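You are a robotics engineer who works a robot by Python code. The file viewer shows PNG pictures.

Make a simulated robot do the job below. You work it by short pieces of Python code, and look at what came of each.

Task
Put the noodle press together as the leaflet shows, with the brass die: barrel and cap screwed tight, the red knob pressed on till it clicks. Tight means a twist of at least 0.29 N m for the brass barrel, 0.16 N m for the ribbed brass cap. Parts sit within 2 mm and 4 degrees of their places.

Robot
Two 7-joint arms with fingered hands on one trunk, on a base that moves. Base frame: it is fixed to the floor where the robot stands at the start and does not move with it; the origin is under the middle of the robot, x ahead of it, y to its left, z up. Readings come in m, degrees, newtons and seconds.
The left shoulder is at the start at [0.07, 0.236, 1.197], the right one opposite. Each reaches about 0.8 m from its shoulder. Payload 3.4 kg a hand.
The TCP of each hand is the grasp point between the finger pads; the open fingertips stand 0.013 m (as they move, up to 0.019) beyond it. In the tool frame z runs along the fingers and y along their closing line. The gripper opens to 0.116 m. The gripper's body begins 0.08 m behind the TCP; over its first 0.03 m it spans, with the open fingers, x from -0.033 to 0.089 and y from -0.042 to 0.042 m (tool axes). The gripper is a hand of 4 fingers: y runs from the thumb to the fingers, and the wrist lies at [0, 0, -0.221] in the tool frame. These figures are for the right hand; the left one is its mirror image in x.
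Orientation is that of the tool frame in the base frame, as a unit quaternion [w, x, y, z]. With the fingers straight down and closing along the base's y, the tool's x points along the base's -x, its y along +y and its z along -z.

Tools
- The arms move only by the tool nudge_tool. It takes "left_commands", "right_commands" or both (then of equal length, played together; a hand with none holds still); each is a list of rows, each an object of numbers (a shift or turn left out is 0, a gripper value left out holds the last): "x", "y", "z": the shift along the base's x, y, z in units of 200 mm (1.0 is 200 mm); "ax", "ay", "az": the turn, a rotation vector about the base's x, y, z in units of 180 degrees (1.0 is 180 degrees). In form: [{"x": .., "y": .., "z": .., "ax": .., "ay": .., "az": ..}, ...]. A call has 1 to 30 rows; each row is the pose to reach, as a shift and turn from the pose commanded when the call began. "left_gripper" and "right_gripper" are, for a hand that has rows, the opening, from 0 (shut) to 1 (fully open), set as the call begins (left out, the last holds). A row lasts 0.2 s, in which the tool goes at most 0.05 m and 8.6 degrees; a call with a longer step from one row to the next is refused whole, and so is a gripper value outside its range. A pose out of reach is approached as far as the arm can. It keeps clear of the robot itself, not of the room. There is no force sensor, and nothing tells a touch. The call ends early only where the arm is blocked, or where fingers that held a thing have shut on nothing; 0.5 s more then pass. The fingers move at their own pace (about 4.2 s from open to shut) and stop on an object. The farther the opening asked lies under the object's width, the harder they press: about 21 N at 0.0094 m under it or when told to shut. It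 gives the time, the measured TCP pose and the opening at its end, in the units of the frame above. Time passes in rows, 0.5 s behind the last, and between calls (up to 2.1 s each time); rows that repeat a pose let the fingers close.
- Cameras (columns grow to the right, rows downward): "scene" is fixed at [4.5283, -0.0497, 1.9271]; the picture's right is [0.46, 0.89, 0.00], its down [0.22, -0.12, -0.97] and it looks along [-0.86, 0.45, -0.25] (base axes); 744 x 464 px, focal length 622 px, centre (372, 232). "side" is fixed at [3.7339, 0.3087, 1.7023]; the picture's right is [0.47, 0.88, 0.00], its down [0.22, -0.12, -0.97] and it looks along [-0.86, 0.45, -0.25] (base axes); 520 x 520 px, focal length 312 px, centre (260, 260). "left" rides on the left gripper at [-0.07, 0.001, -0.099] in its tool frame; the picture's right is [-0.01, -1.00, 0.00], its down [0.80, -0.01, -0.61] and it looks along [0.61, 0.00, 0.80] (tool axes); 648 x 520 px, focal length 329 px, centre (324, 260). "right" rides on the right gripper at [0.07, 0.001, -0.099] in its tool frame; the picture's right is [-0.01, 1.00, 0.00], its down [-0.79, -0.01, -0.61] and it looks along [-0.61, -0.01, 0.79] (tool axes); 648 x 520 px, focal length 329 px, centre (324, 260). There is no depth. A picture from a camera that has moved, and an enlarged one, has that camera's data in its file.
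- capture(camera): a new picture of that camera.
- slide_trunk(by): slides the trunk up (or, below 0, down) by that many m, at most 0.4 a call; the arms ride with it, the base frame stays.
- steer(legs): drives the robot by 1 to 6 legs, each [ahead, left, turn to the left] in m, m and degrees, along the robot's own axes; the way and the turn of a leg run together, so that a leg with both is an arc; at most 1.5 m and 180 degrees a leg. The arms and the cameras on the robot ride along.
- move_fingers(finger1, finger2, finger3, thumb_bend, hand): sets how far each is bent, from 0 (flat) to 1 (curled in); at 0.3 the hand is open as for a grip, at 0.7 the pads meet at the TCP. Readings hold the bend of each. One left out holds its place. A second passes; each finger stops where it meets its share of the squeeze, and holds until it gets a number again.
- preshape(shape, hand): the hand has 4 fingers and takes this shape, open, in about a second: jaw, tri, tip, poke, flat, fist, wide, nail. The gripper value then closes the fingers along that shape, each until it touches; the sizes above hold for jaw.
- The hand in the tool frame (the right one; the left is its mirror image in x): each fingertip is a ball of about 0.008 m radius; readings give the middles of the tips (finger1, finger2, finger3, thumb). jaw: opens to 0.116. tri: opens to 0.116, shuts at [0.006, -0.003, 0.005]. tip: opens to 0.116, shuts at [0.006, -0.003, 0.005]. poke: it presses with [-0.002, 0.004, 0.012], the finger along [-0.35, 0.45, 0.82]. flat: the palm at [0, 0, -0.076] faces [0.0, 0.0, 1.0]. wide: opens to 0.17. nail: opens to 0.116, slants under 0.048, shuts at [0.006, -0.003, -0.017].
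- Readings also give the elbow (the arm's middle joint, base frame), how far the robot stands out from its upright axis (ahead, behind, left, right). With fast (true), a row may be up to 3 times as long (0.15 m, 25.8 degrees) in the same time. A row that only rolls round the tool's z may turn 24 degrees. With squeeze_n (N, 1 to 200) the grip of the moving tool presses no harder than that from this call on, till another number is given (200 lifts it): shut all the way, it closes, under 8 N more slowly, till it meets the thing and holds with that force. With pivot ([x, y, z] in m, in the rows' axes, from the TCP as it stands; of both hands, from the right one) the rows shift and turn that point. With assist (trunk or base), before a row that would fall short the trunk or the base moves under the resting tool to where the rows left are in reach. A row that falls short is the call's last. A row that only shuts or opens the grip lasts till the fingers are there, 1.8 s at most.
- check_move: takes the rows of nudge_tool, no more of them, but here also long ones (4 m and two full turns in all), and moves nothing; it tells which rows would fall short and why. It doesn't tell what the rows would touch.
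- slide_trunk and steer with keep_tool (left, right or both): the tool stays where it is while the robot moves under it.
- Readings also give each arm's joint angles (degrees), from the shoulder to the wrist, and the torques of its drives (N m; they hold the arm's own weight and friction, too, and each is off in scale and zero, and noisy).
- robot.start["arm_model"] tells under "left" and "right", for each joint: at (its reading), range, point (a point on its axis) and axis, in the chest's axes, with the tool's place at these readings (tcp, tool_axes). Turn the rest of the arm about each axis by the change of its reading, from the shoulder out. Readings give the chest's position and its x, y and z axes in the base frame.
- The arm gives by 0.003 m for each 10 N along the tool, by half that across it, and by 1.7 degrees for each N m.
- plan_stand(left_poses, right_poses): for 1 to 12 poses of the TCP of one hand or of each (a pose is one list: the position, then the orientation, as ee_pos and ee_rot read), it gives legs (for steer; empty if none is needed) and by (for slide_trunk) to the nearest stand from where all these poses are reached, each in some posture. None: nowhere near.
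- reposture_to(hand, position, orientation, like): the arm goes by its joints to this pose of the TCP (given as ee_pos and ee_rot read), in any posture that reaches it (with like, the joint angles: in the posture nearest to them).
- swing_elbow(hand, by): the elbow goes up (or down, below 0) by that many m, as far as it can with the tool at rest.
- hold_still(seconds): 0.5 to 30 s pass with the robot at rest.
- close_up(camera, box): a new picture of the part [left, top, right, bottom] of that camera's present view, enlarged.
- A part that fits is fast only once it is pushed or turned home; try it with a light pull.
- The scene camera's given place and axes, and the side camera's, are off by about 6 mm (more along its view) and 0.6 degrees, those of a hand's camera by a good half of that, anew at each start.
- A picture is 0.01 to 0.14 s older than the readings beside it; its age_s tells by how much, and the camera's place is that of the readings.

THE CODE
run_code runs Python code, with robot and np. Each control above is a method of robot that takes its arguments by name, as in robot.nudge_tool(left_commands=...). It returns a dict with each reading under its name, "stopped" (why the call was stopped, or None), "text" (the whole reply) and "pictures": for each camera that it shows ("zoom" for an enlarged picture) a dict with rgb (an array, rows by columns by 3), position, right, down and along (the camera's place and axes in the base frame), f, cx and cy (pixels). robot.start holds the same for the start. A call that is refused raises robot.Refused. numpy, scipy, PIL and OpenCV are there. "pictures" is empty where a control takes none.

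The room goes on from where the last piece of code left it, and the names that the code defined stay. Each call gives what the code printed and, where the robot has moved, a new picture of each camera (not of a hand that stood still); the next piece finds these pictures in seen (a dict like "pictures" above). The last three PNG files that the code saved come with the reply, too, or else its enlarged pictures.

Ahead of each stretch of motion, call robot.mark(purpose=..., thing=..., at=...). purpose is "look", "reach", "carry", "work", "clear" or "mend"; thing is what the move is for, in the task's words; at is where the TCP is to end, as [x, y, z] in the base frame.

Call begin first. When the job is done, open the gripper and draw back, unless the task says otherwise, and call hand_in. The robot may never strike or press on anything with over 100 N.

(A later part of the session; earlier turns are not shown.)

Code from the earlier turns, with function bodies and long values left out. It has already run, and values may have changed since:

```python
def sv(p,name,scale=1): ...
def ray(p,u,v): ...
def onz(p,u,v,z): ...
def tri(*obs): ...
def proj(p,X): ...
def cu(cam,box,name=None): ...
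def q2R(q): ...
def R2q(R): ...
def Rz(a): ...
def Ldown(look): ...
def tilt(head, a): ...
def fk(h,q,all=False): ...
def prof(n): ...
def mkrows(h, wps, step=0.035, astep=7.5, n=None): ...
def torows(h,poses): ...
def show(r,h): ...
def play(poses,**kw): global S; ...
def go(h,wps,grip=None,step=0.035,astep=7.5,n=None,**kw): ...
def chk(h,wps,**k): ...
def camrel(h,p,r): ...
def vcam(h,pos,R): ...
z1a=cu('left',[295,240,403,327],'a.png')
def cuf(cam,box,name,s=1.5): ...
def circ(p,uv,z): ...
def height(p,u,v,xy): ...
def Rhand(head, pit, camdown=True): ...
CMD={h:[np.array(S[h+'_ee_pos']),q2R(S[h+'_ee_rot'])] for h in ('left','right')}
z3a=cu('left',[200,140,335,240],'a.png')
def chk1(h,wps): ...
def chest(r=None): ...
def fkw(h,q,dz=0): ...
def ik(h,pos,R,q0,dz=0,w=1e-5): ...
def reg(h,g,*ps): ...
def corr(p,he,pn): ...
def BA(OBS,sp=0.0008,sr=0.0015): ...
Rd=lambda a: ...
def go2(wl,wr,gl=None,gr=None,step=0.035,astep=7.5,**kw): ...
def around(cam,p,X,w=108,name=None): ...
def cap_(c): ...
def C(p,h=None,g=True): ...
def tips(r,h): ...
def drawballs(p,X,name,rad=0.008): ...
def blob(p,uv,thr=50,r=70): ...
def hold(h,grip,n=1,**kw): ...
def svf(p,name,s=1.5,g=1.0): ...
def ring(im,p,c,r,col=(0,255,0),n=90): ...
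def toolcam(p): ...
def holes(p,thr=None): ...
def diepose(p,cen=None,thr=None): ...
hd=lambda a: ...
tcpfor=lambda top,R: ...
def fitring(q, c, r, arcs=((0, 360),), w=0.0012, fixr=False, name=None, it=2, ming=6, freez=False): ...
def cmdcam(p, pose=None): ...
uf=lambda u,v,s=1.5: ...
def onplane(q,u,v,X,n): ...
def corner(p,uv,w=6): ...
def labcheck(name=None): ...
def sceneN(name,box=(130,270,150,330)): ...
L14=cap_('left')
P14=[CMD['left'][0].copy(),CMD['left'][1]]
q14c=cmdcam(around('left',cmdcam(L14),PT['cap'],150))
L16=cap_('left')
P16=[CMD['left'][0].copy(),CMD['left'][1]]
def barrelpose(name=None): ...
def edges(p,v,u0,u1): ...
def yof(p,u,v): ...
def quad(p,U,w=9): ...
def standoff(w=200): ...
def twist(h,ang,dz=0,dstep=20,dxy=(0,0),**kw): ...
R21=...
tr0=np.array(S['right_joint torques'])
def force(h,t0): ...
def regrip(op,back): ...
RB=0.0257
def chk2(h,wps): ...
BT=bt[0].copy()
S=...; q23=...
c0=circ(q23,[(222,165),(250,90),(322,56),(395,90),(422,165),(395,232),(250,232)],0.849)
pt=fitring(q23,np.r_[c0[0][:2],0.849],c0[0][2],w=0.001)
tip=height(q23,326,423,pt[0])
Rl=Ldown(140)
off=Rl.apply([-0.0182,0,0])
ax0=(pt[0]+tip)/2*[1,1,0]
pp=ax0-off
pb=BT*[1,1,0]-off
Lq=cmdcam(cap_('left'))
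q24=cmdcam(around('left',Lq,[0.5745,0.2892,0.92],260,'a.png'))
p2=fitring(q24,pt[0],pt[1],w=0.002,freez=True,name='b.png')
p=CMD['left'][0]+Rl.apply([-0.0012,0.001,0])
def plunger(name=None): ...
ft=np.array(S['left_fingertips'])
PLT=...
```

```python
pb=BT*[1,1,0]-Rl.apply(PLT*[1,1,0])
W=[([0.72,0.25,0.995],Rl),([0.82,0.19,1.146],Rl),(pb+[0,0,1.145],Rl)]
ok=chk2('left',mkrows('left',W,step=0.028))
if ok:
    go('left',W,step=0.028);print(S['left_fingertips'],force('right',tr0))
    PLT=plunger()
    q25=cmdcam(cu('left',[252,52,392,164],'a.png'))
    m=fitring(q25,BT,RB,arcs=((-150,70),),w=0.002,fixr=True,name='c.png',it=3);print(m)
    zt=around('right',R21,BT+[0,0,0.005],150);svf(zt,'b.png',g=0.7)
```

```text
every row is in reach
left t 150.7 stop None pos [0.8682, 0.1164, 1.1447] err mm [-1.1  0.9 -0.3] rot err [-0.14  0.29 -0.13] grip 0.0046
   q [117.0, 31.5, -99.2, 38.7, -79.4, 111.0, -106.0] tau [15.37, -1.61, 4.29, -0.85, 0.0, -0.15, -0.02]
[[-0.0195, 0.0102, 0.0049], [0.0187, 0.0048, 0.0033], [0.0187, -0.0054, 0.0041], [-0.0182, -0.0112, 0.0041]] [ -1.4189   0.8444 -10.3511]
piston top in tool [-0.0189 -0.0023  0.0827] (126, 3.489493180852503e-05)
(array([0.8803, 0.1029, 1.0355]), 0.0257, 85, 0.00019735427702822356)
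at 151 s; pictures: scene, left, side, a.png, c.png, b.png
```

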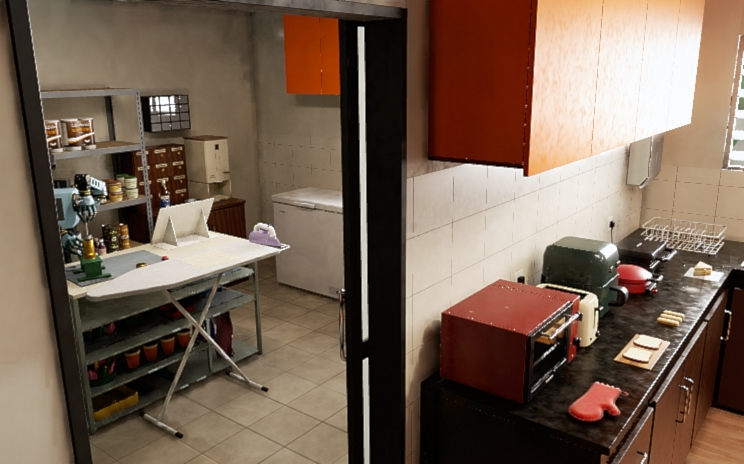

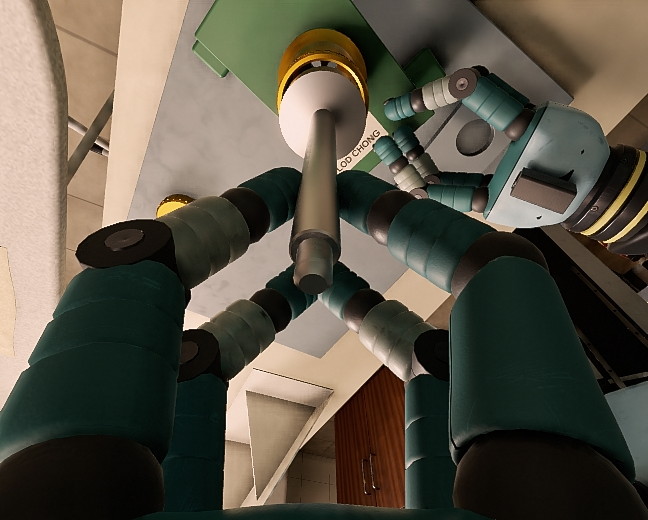

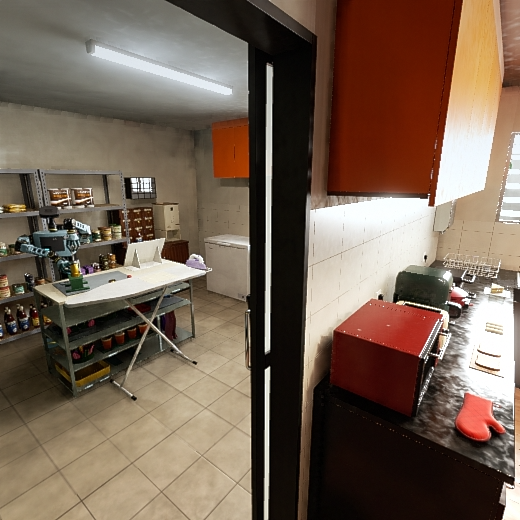

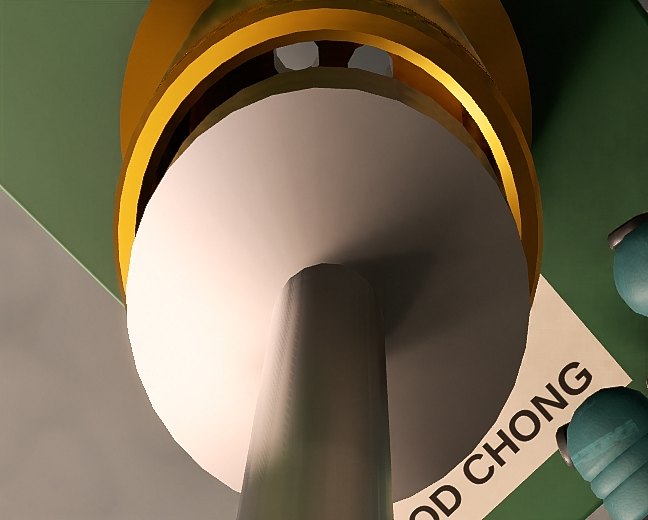

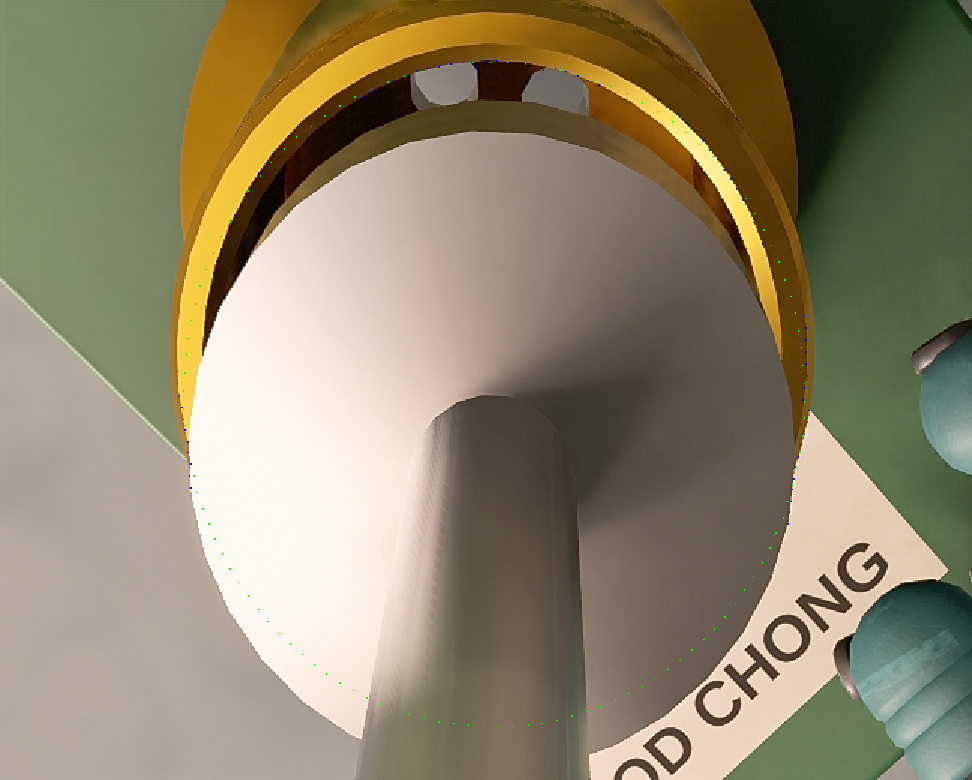

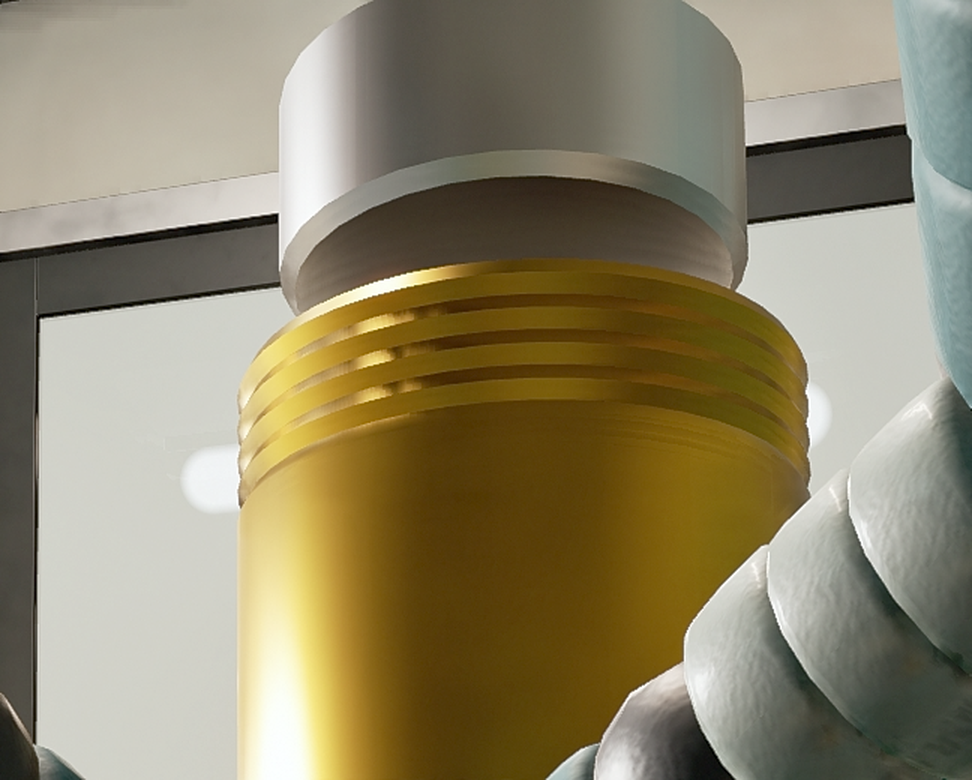

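```python
tl0=np.array(S['left_joint torques'])
p=CMD['left'][0]+0.001*hd(-45)
go('left',[(p-[0,0,0.004],Rl),(p-[0,0,0.018],Rl)],step=0.005)
F=force('left',tl0);print(F);t=plunger()
if F[2]>-5 and abs(t[2]-PLT[2])<0.0015:
    p2_=p+Rl.apply([0,-0.0014,0])
    go('left',[(p2_-[0,0,0.05],Rl),(p2_-[0,0,0.087],Rl)],step=0.012)
    print(force('left',tl0),S['left_fingertips'])
zs=sceneN('c.png',(40,280,130,350))
```

```text
left t 152.2 stop None pos [0.8702, 0.1153, 1.1269] err mm [ 0.2  0.5 -0.1] rot err [-0.11  0.04 -0.13] grip 0.0046
   q [115.5, 33.8, -99.1, 43.1, -79.3, 108.9, -104.0] tau [15.25, -0.99, 4.74, -0.98, 0.1, -0.18, -0.03]
[-0.0321 -0.3017  0.4503]
piston top in tool [-0.0182 -0.0029  0.0827] (128, 4.395495858112476e-05)
left t 154.4 stop None pos [0.8674, 0.1136, 1.0585] err mm [-1.7 -0.1  0.5] rot err [-0.11  0.04 -0.13] grip 0.0046
   q [109.7, 41.2, -99.2, 56.6, -79.8, 101.2, -98.1] tau [14.96, -0.8, 5.93, -0.91, 0.15, -0.15, -0.07]
[-0.3287 -0.5244  2.0309] [[-0.0195, 0.0102, 0.0049], [0.0187, 0.0048, 0.0033], [0.0187, -0.0054, 0.0041], [-0.0182, -0.0112, 0.0041]]
at 154 s; pictures: scene, left, side, c.png
```

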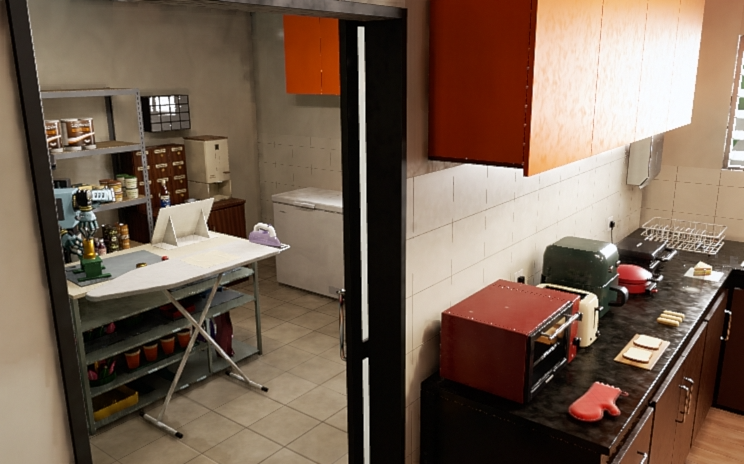

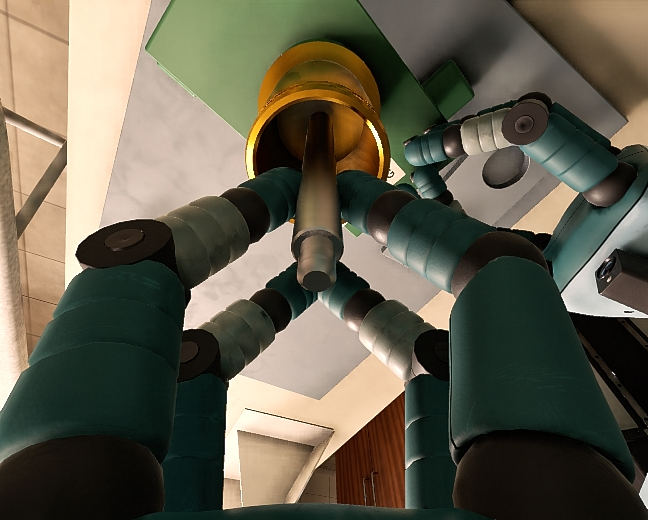

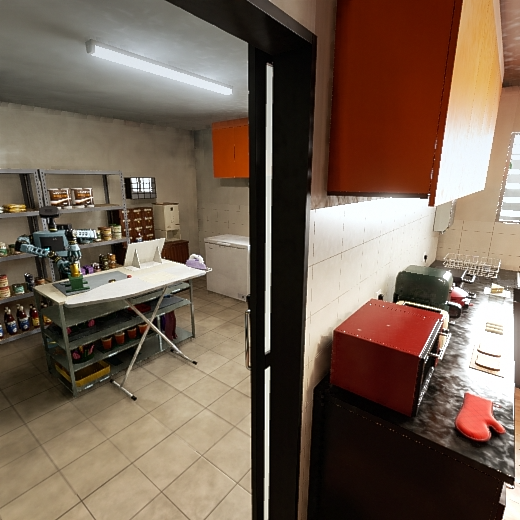

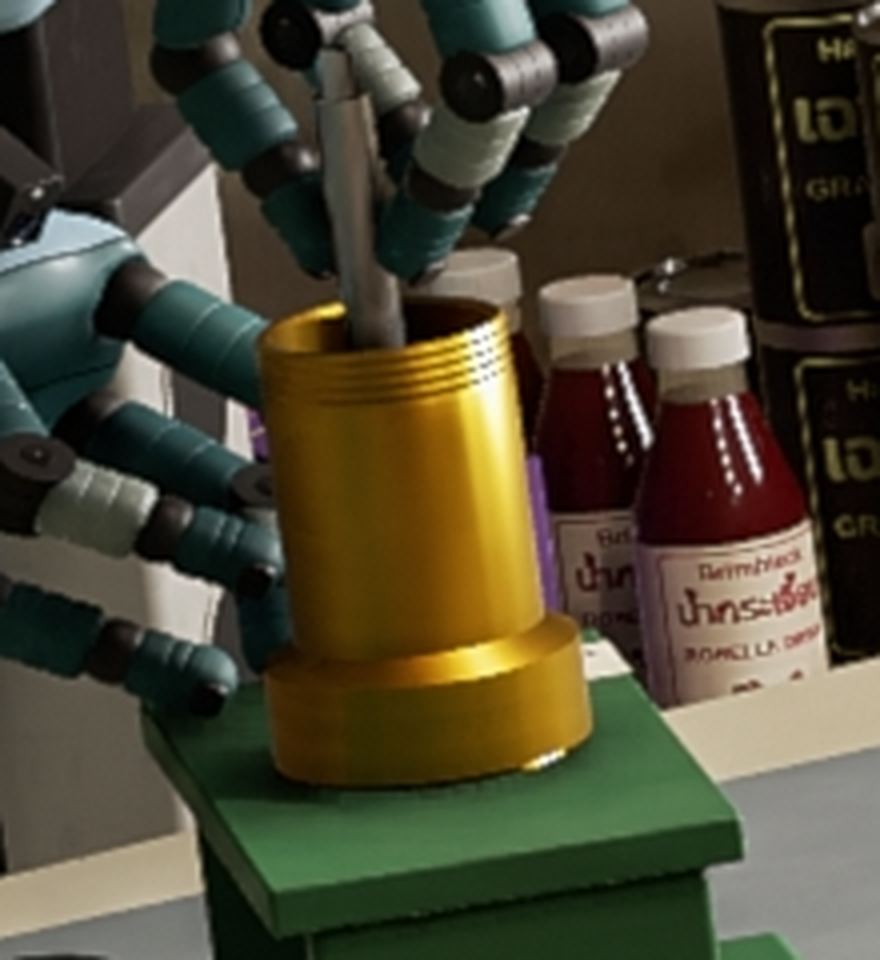

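```python
go('left',[(CMD['left'][0]-[0,0,0.003],Rl)],step=0.003);print(force('left',tl0))
robot.mark(purpose='clear',thing='plunger',at=[0.87,0.114,1.128])
S=robot.preshape(shape='jaw',hand='left')
go('left',[([0.87,0.114,1.128],Ldown(175))],step=0.03,astep=8.4)
Lq=cmdcam(cap_('left'));q26=cmdcam(around('left',Lq,BT+[0,0,0.02],190,'a.png'))
```

```text
left t 154.9 stop None pos [0.8685, 0.1147, 1.0547] err mm [-0.6  1.  -0.3] rot err [-0.11  0.04 -0.13] grip 0.0046
   q [109.4, 41.4, -99.2, 57.1, -79.9, 100.9, -97.9] tau [13.89, -0.93, 5.56, -0.88, 0.11, -0.2, -0.03]
[-0.0375 -0.5356  0.1994]
left t 157.5 stop None pos [0.8703, 0.1148, 1.1274] err mm [ 0.3  0.8 -0.6] rot err [-0.34  0.01 -0.27] grip 0.1159
   q [115.3, 33.6, -98.6, 42.6, -79.5, 108.9, -69.2] tau [14.47, -1.71, 3.77, -1.16, -0.02, -0.01, -0.02]
at 157 s; pictures: scene, left, side, a.png
```

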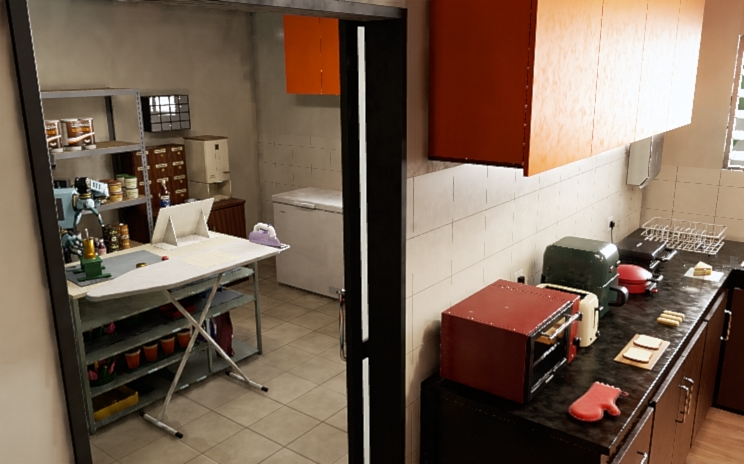

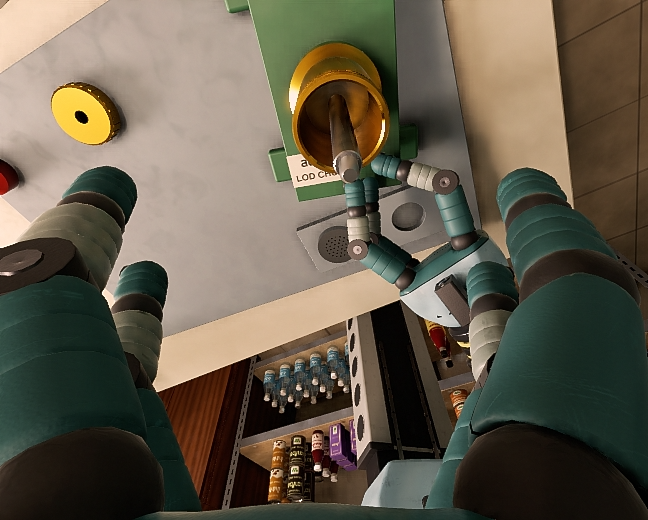

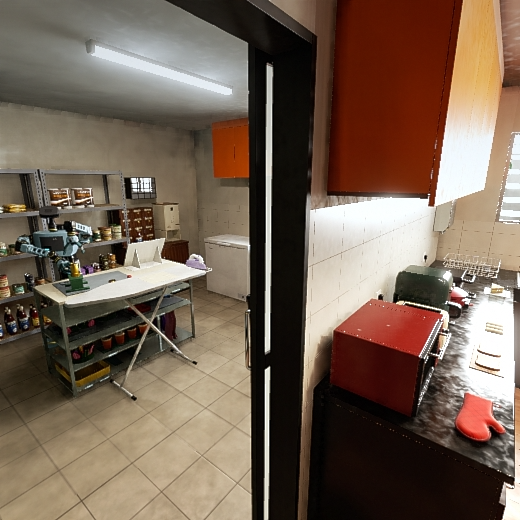

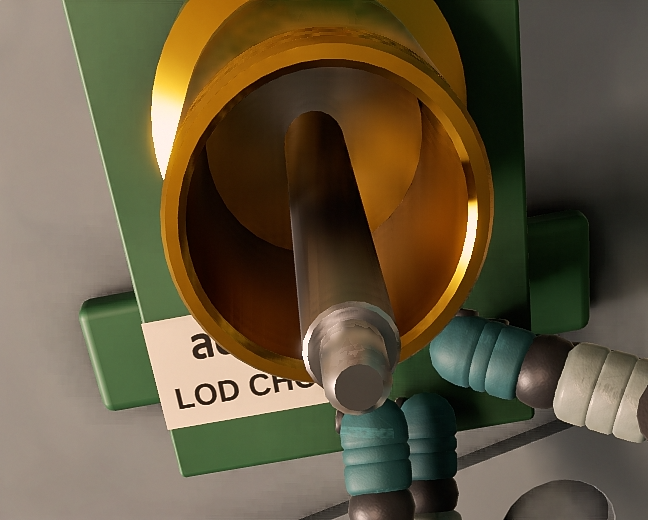

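```python
c0=circ(q26,[(164,210),(205,100),(320,43),(440,95),(489,210),(440,335),(290,378),(200,320)],BT[2]);print(c0)
m=fitring(q26,np.r_[c0[0][:2],BT[2]],c0[0][2],w=0.0005);m=fitring(q26,m[0],RB,w=0.0006,freez=True);print(m)
tip=height(q26,359,387,m[0]);print('tip',tip,tip-m[0],circ(q26,[(335,387),(358,364),(383,387),(360,410)],tip[2]))
CP=tri((q14c,*proj(q14c,onz(cmdcam(L14,P14),180.5,121.5,0.85))),(cmdcam(L16,P16),129.5,159.5),(Lq,81,117));print(CP)
robot.mark(purpose='reach',thing='ribbed brass cap',at=[0.868,0.366,0.848])
W=[([0.868,0.19,1.11],Ldown(235)),([0.866,0.31,0.99],Ldown(335)),([0.8672,0.366,0.895],Ldown(40))]
rows=mkrows('left',W,astep=8.4);print(len(rows))
if chk2('left',W+[([0.8672,0.366,0.847],Ldown(40))]):
    go('left',W,astep=8.4,grip=0.066/0.116)
    Lq=cmdcam(cap_('left'));q27=cmdcam(around('left',Lq,CP[0],200,'a.png'))
```

```text
(array([0.8813, 0.101 , 0.0258]), np.float64(0.0006413415377016507))
(array([0.8815, 0.1008, 1.0364]), 0.0257, 130, 4.144589588673739e-05)
tip [0.8816 0.1001 1.1   ] [ 0.0001 -0.0007  0.0636] (array([0.8816, 0.1001, 0.0027]), np.float64(1.39894222413923e-05))
(array([0.865 , 0.3671, 0.8541]), [0.0006795091733254932, 0.00022816688688877016, 0.0007695213698587241])
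30
every row is in reach
left t 163.9 stop None pos [0.8677, 0.366, 0.8955] err mm [0.5 0.  0.5] rot err [0.03 0.25 0.13] grip 0.0652
   q [97.2, 60.1, -112.4, 42.8, -75.6, 81.9, 127.6] tau [10.6, -0.89, 4.2, -1.83, 0.1, 0.06, -0.09]
at 164 s; pictures: scene, left, side, a.png
```

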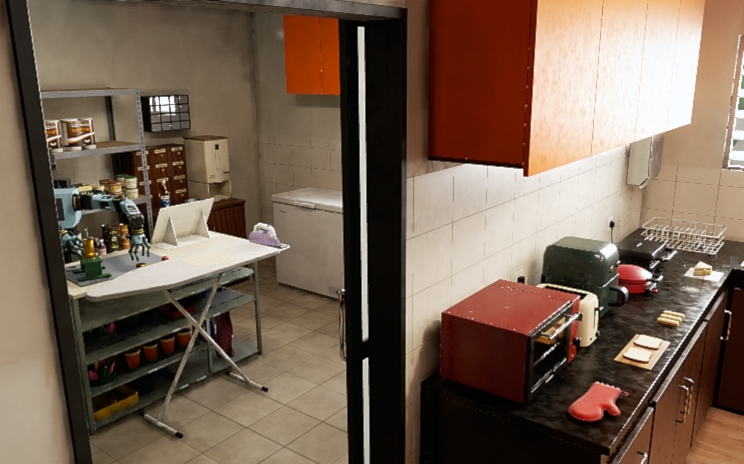

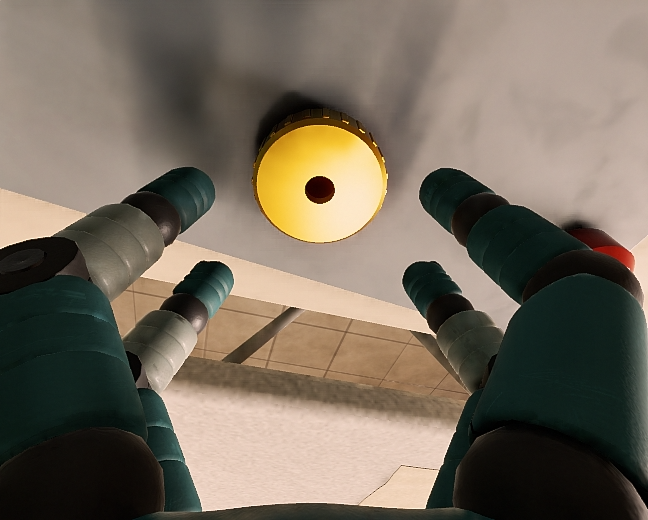

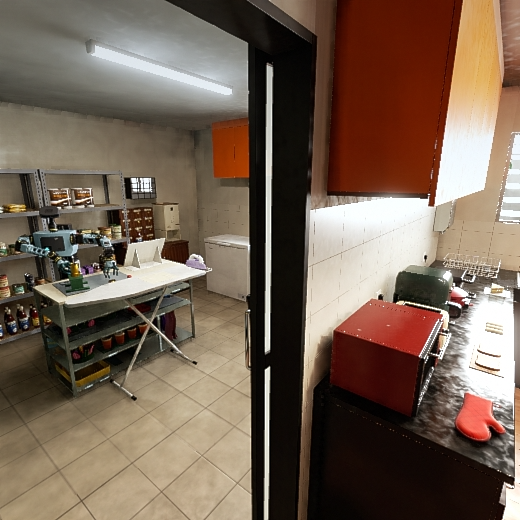

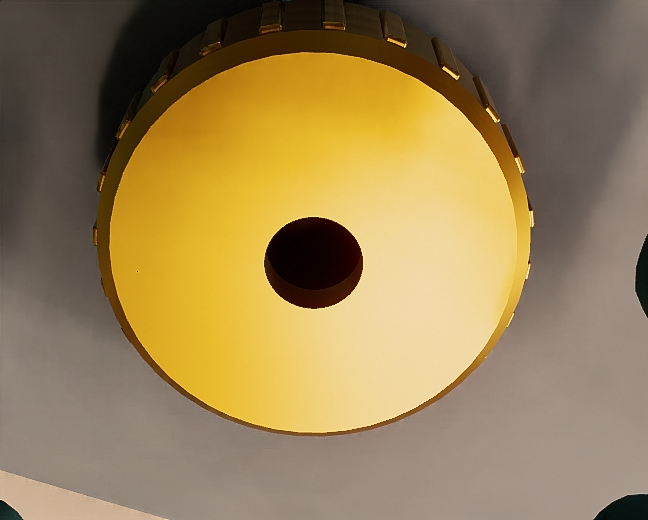

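```python
c0=circ(q27,[(110,255),(170,110),(315,52),(460,113),(517,255),(460,378),(312,432),(165,375)],0.8515)
ct=fitring(q27,np.r_[c0[0][:2],0.8515],c0[0][2],w=0.0006);print(ct);ch=fitring(q27,ct[0],0.0068,w=0.001);print(ch)
c14=fitring(q14c,ct[0],ch[1],w=0.002,it=3);c14=fitring(q14c,c14[0],ct[1],w=0.0008);print(c14)
print(tri((q27,*proj(q27,ct[0])),(q14c,*proj(q14c,c14[0])),(cmdcam(L16,P16),129.5,159.5),(C(z3a),130.5,186.5),(C(z1a),124.5,278.5)))
Rl=Ldown(40);p=ct[0]-Rl.apply([0.0007,-0.0003,0]);p[2]=0.8478
go('left',[(p,Rl)],step=0.014)
q28=cmdcam(cu('left',[205,150,435,334]))
c1=fitring(q28,ct[0],ch[1],w=0.002,it=3);c2=fitring(q28,c1[0],ct[1],w=0.0008,freez=True,name='a.png');print(c1,c2,Rl.inv().apply(c2[0]-CMD['left'][0]))
zt=around('right',R21,ct[0],108);svf(zt,'b.png',g=0.7)
```

```text
(array([0.8673, 0.3673, 0.8515]), np.float64(0.028070842140849237), 177, 2.9843981455730806e-05)
(array([0.8672, 0.3673, 0.8515]), np.float64(0.006823633015713002), 180, 2.018627021331803e-05)
(array([0.8667, 0.3669, 0.8515]), np.float64(0.027888195861030397), 178, 2.2653054994384997e-05)
(array([0.867 , 0.3667, 0.8513]), [0.0006569987490642542, 0.0002478558448509725, 0.0001725370080555584, 0.0006605067032593816, 7.428780284083848e-05])
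left t 165.4 stop None pos [0.866, 0.3664, 0.8481] err mm [-0.9 -0.2  0.3] rot err [-0.08  0.22  0.13] grip 0.0652
   q [89.9, 58.3, -111.6, 39.6, -73.0, 76.5, 125.9] tau [10.73, 1.32, 3.68, -1.68, 0.01, -0.05, -0.02]
(array([0.8673, 0.3669, 0.8515]), np.float64(0.00681896059937642), 180, 2.041607501283892e-05) (array([0.8675, 0.367 , 0.8514]), np.float64(0.028070842140849237), 177, 3.133413963207071e-05) [ 0.0006  0.0001 -0.0036]
at 165 s; pictures: scene, left, side, a.png, b.png
```

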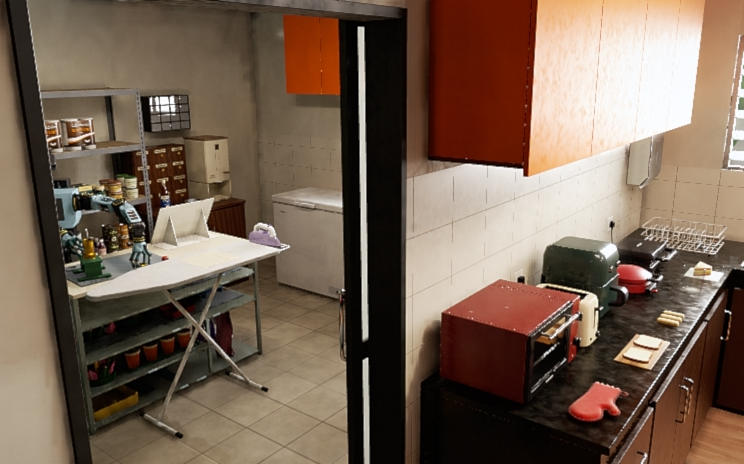

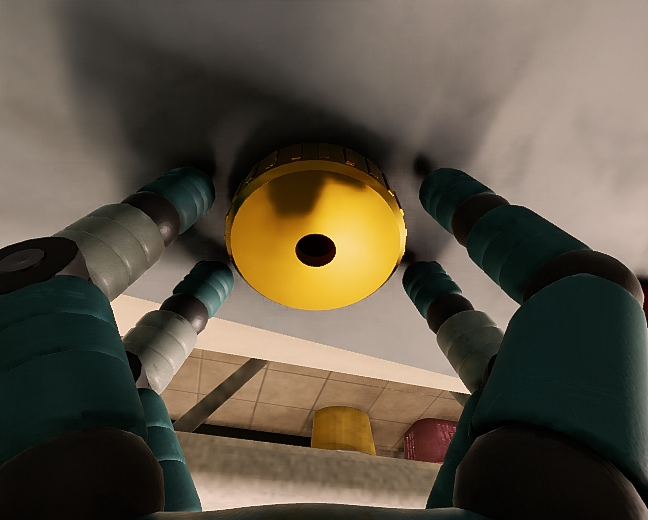

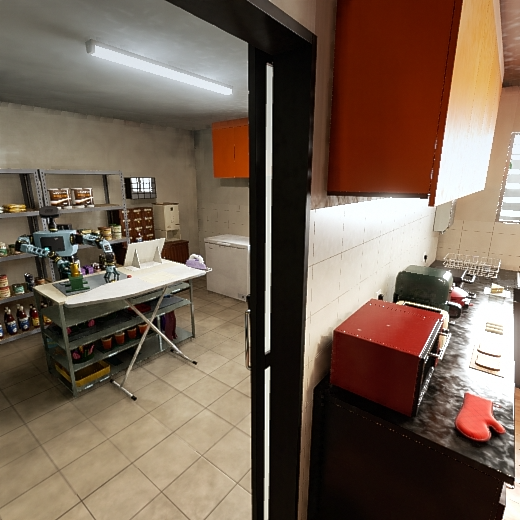

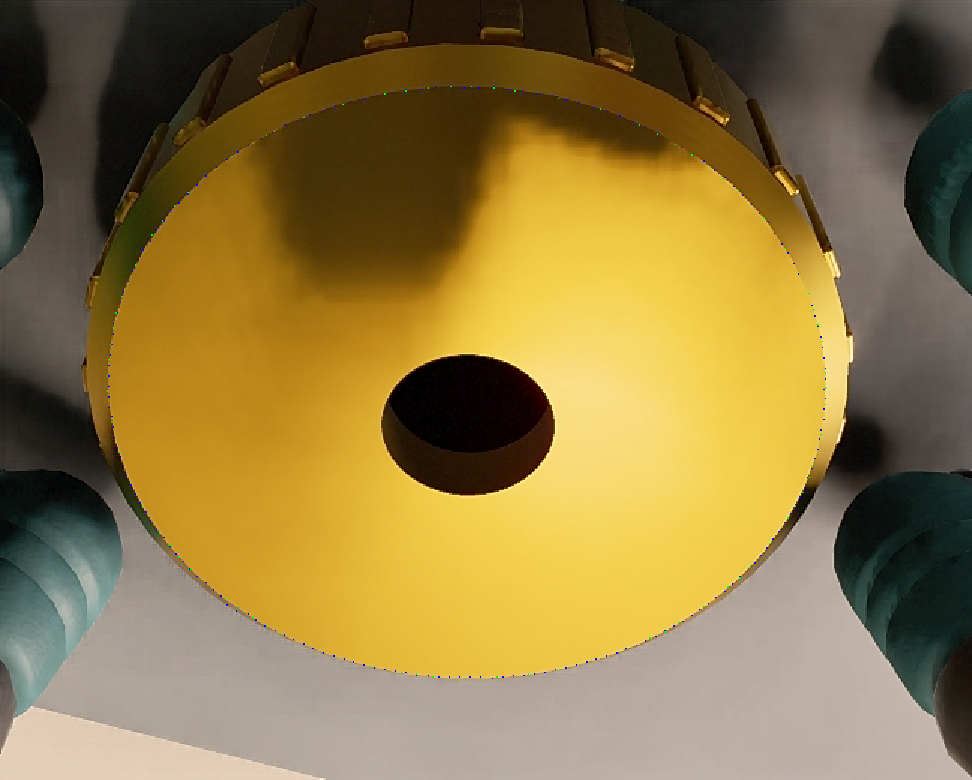

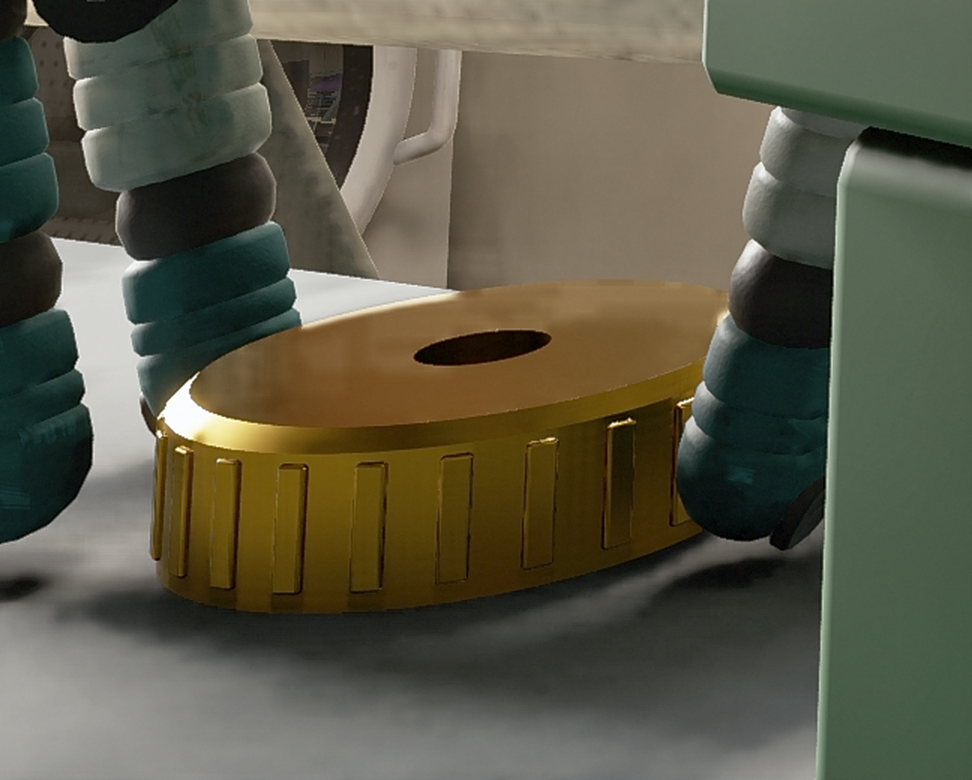

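```python
p=CMD['left'][0]-[0,0,0.0008]
play({'left':[(p,Rl)]*5},left_gripper=0.0,squeeze_n=200);print(S['left_fingertips'])
CT=np.array([0.0006,0,-0.0044])
def cappose(name=None):
    global qc
    qc=cmdcam(cu('left',[205,150,435,334]));c=CMD['left'][0]+CMD['left'][1].apply(CT)
    f=fitring(qc,c,ct[1],w=0.001,freez=True,name=name,it=3);t=CMD['left'][1].inv().apply(f[0]-CMD['left'][0]);print('cap top in tool',t,f[2:]);return t
CT=cappose()
if 0.038<S['left_grip_width']<0.05:
    robot.mark(purpose='carry',thing='ribbed brass cap',at=[0.8816,0.1005,1.047])
    go('left',[(p+[0,0,0.025],Rl)],step=0.012);t=cappose()
    if abs(t[2]-CT[2])<0.001:
        CT=t
        W=[([0.866,0.32,0.99],Rl),([0.872,0.19,1.125],Rl),([0.8816,0.1005,1.125],Rl),([0.8816,0.1005,1.118],Rl)]
        if chk2('left',W):
            go('left',W,step=0.03);tl0=np.array(S['left_joint torques'])
            CT=cappose();q29=cmdcam(cu('left',[240,60,400,188],'a.png'))
            zs=sceneN('c.png',(0,200,110,330))
```

```text
left t 167.5 stop None pos [0.8672, 0.3666, 0.8453] err mm [ 0.3 -0.  -1.7] rot err [-0.08  0.22  0.13] grip 0.0437
   q [89.7, 58.4, -111.6, 39.5, -72.9, 76.3, 125.8] tau [11.45, 1.23, 3.64, -2.13, -0.11, -0.06, -0.04]
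[[-0.0194, 0.0313, 0.0046], [0.0199, 0.03, 0.0038], [0.0185, -0.028, 0.0035], [-0.0192, -0.0292, 0.0041]]
cap top in tool [ 0.0005  0.0004 -0.0046] (173, 2.3812642282367708e-05)
left t 168.6 stop None pos [0.8677, 0.3696, 0.8705] err mm [ 0.8  3.  -1.5] rot err [-0.08  0.22  0.13] grip 0.0438
   q [93.4, 59.7, -111.5, 41.5, -74.8, 79.2, 126.8] tau [12.42, -0.29, 4.44, -2.1, 0.07, 0.08, -0.09]
cap top in tool [ 0.0005  0.0004 -0.0045] (175, 3.21756756016707e-05)
every row is in reach
left t 172.6 stop None pos [0.8845, 0.1003, 1.1185] err mm [ 2.9 -0.2  0.5] rot err [-0.11 -0.04 -0.01] grip 0.0438
   q [114.9, 27.3, -104.5, 33.7, -75.4, 106.6, 152.5] tau [16.01, -0.58, 3.71, -1.26, 0.05, -0.06, -0.02]
cap top in tool [ 0.0005  0.0004 -0.0045] (173, 2.6328208004060966e-05)
at 173 s; pictures: scene, left, side, a.png, c.png
```

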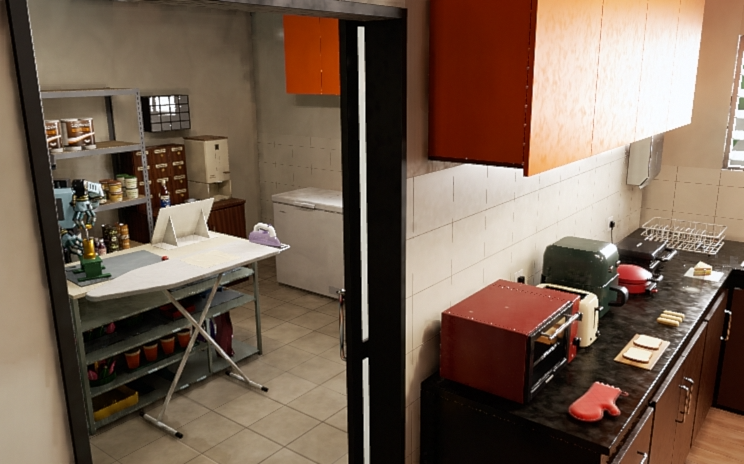

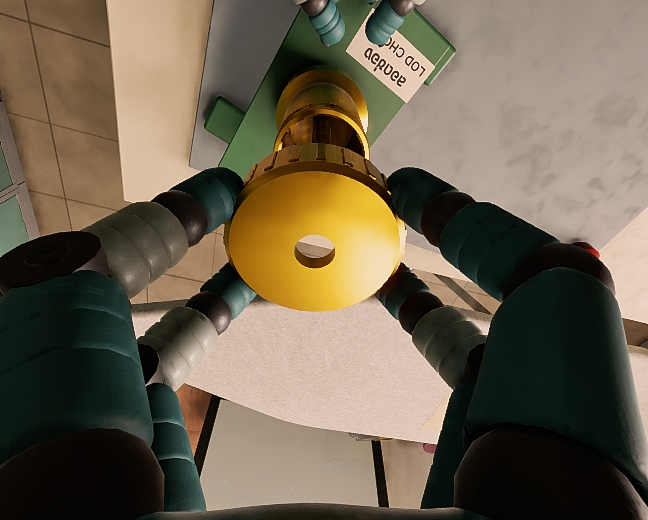

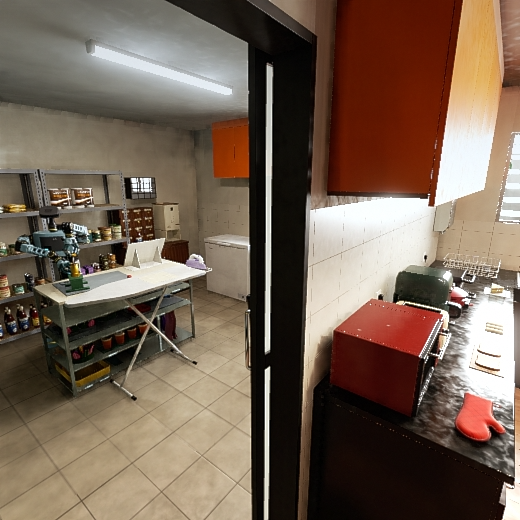

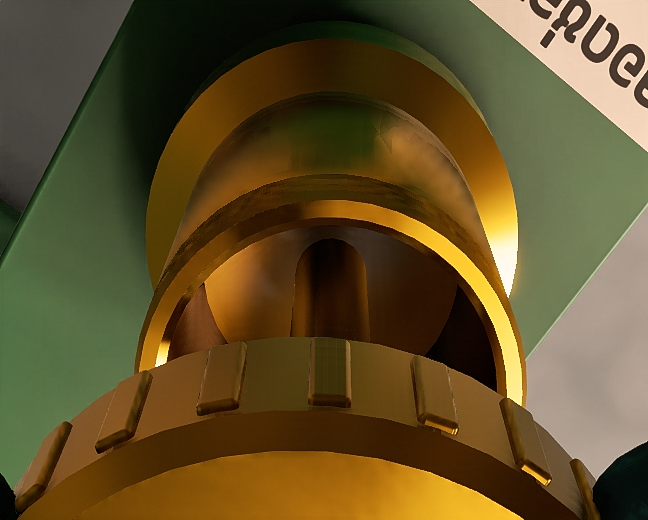

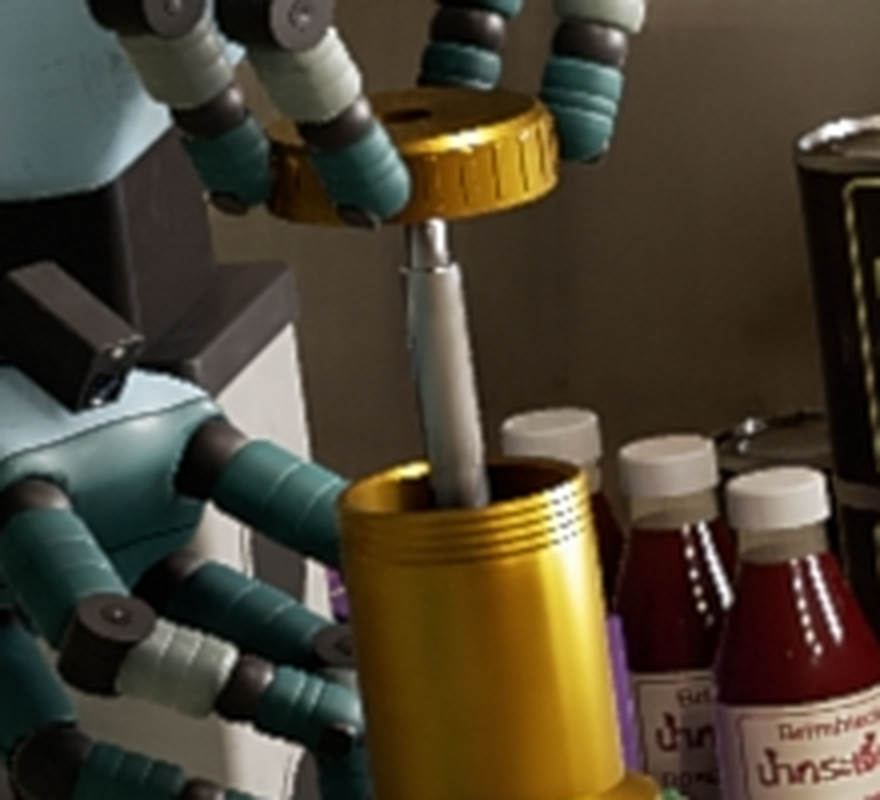

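```python
c0=circ(q29,[(141,362),(165,300),(230,228),(330,200),(430,228),(495,300),(523,390)],1.036)
m=fitring(q29,np.r_[c0[0][:2],1.036],c0[0][2],arcs=((140,305),),w=0.0006);print(m)
m=fitring(q29,m[0],RB,arcs=((140,305),),w=0.0006,fixr=True);print(m)
d=(m[0]+[0,-0.0006,0]-(CMD['left'][0]+Rl.apply(CT)))*[1,1,0];print(d)
if np.linalg.norm(d)<0.004:
    p=CMD['left'][0]+d
    go('left',[(p-[0,0,0.006],Rl),(p-[0,0,0.0245],Rl)],step=0.006);print(force('left',tl0))
    t=cappose();q30=cmdcam(cu('left',[262,208,370,295],'a.png'))
```

```text
(array([0.8814, 0.1025, 1.036 ]), np.float64(0.025599877329502727), 81, 1.997094996546503e-05)
(array([0.8815, 0.1026, 1.036 ]), 0.0257, 80, 2.958090468388984e-05)
[-0.0008  0.0015 -0.    ]
left t 174.5 stop None pos [0.8815, 0.1025, 1.094] err mm [0.7 0.5 0.5] rot err [-0.11 -0.04  0.13] grip 0.0438
   q [113.7, 32.5, -104.4, 43.0, -75.4, 103.4, 156.6] tau [14.94, -1.44, 4.34, -1.75, 0.04, -0.02, -0.09]
[-0.0413  0.0624  0.1049]
cap top in tool [ 0.0005  0.0003 -0.0045] (174, 3.529867484458084e-05)
at 174 s; pictures: scene, left, side, a.png
```

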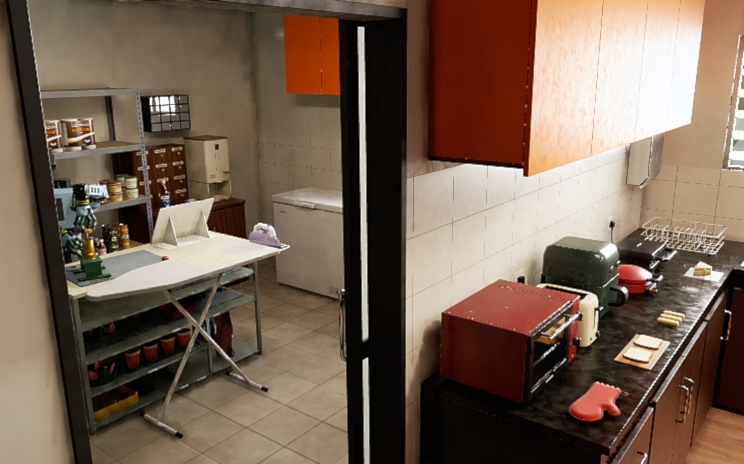

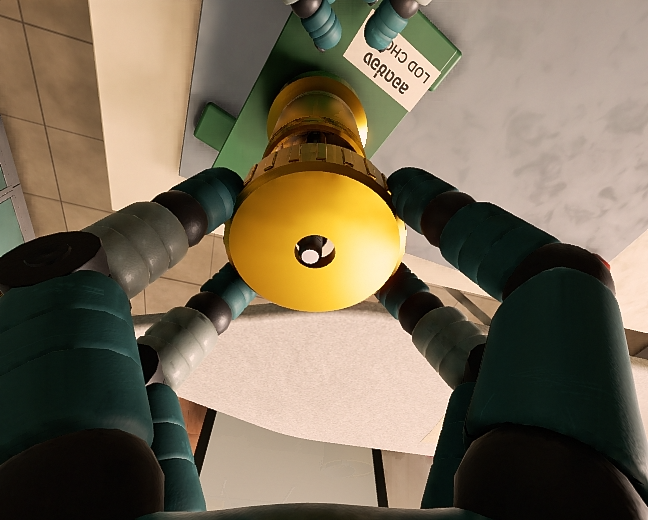

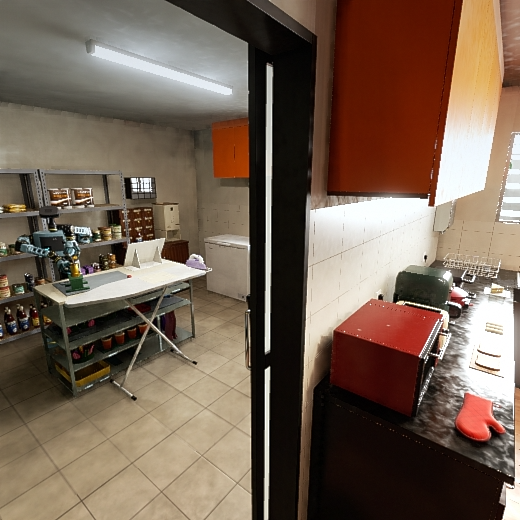

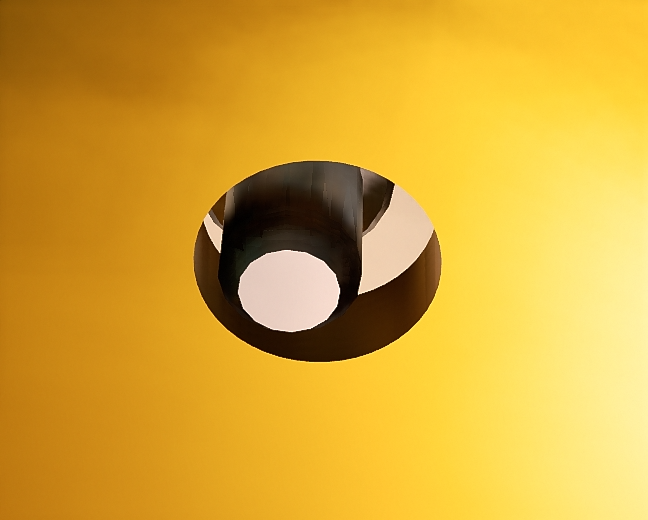

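```python
p=CMD['left'][0]+Rl.apply([0.0006,0.0013,0])
go('left',[(p-[0,0,0.002],Rl),(p-[0,0,0.01],Rl)],step=0.003);F=force('left',tl0);print(F);t=cappose()
if F[2]>-4 and abs(t[2]-CT[2])<0.001:
    p[2]=1.0535
    go('left',[(p,Rl)],step=0.01);print(force('left',tl0));t=cappose('a.png')
zt=around('right',R21,BT+[0,0,0.0],170);svf(zt,'b.png',g=0.7)
q31=cmdcam(cu('left',[240,60,400,188],'c.png'))
```

```text
left t 176.1 stop None pos [0.8829, 0.1008, 1.0835] err mm [ 0.8 -0.6 -0. ] rot err [-0.11 -0.04  0.13] grip 0.0435
   q [112.8, 33.2, -104.4, 44.4, -75.5, 102.2, 157.2] tau [15.72, -1.3, 4.64, -1.35, 0.07, -0.04, -0.02]
[-0.1297 -0.2593  1.0492]
cap top in tool [ 0.0005  0.0003 -0.0046] (174, 3.602814124267599e-05)
left t 177.8 stop None pos [0.8821, 0.1026, 1.0539] err mm [0.  1.2 0.4] rot err [-0.11 -0.04  0.13] grip 0.0436
   q [111.9, 35.8, -107.7, 49.7, -73.7, 97.8, 159.1] tau [14.78, -0.67, 4.94, -1.66, 0.05, -0.06, -0.08]
[ 0.0858 -0.0788  0.7133]
cap top in tool [ 0.0006  0.0003 -0.0045] (159, 2.423128475812983e-05)
at 178 s; pictures: scene, left, side, a.png, b.png, c.png
```

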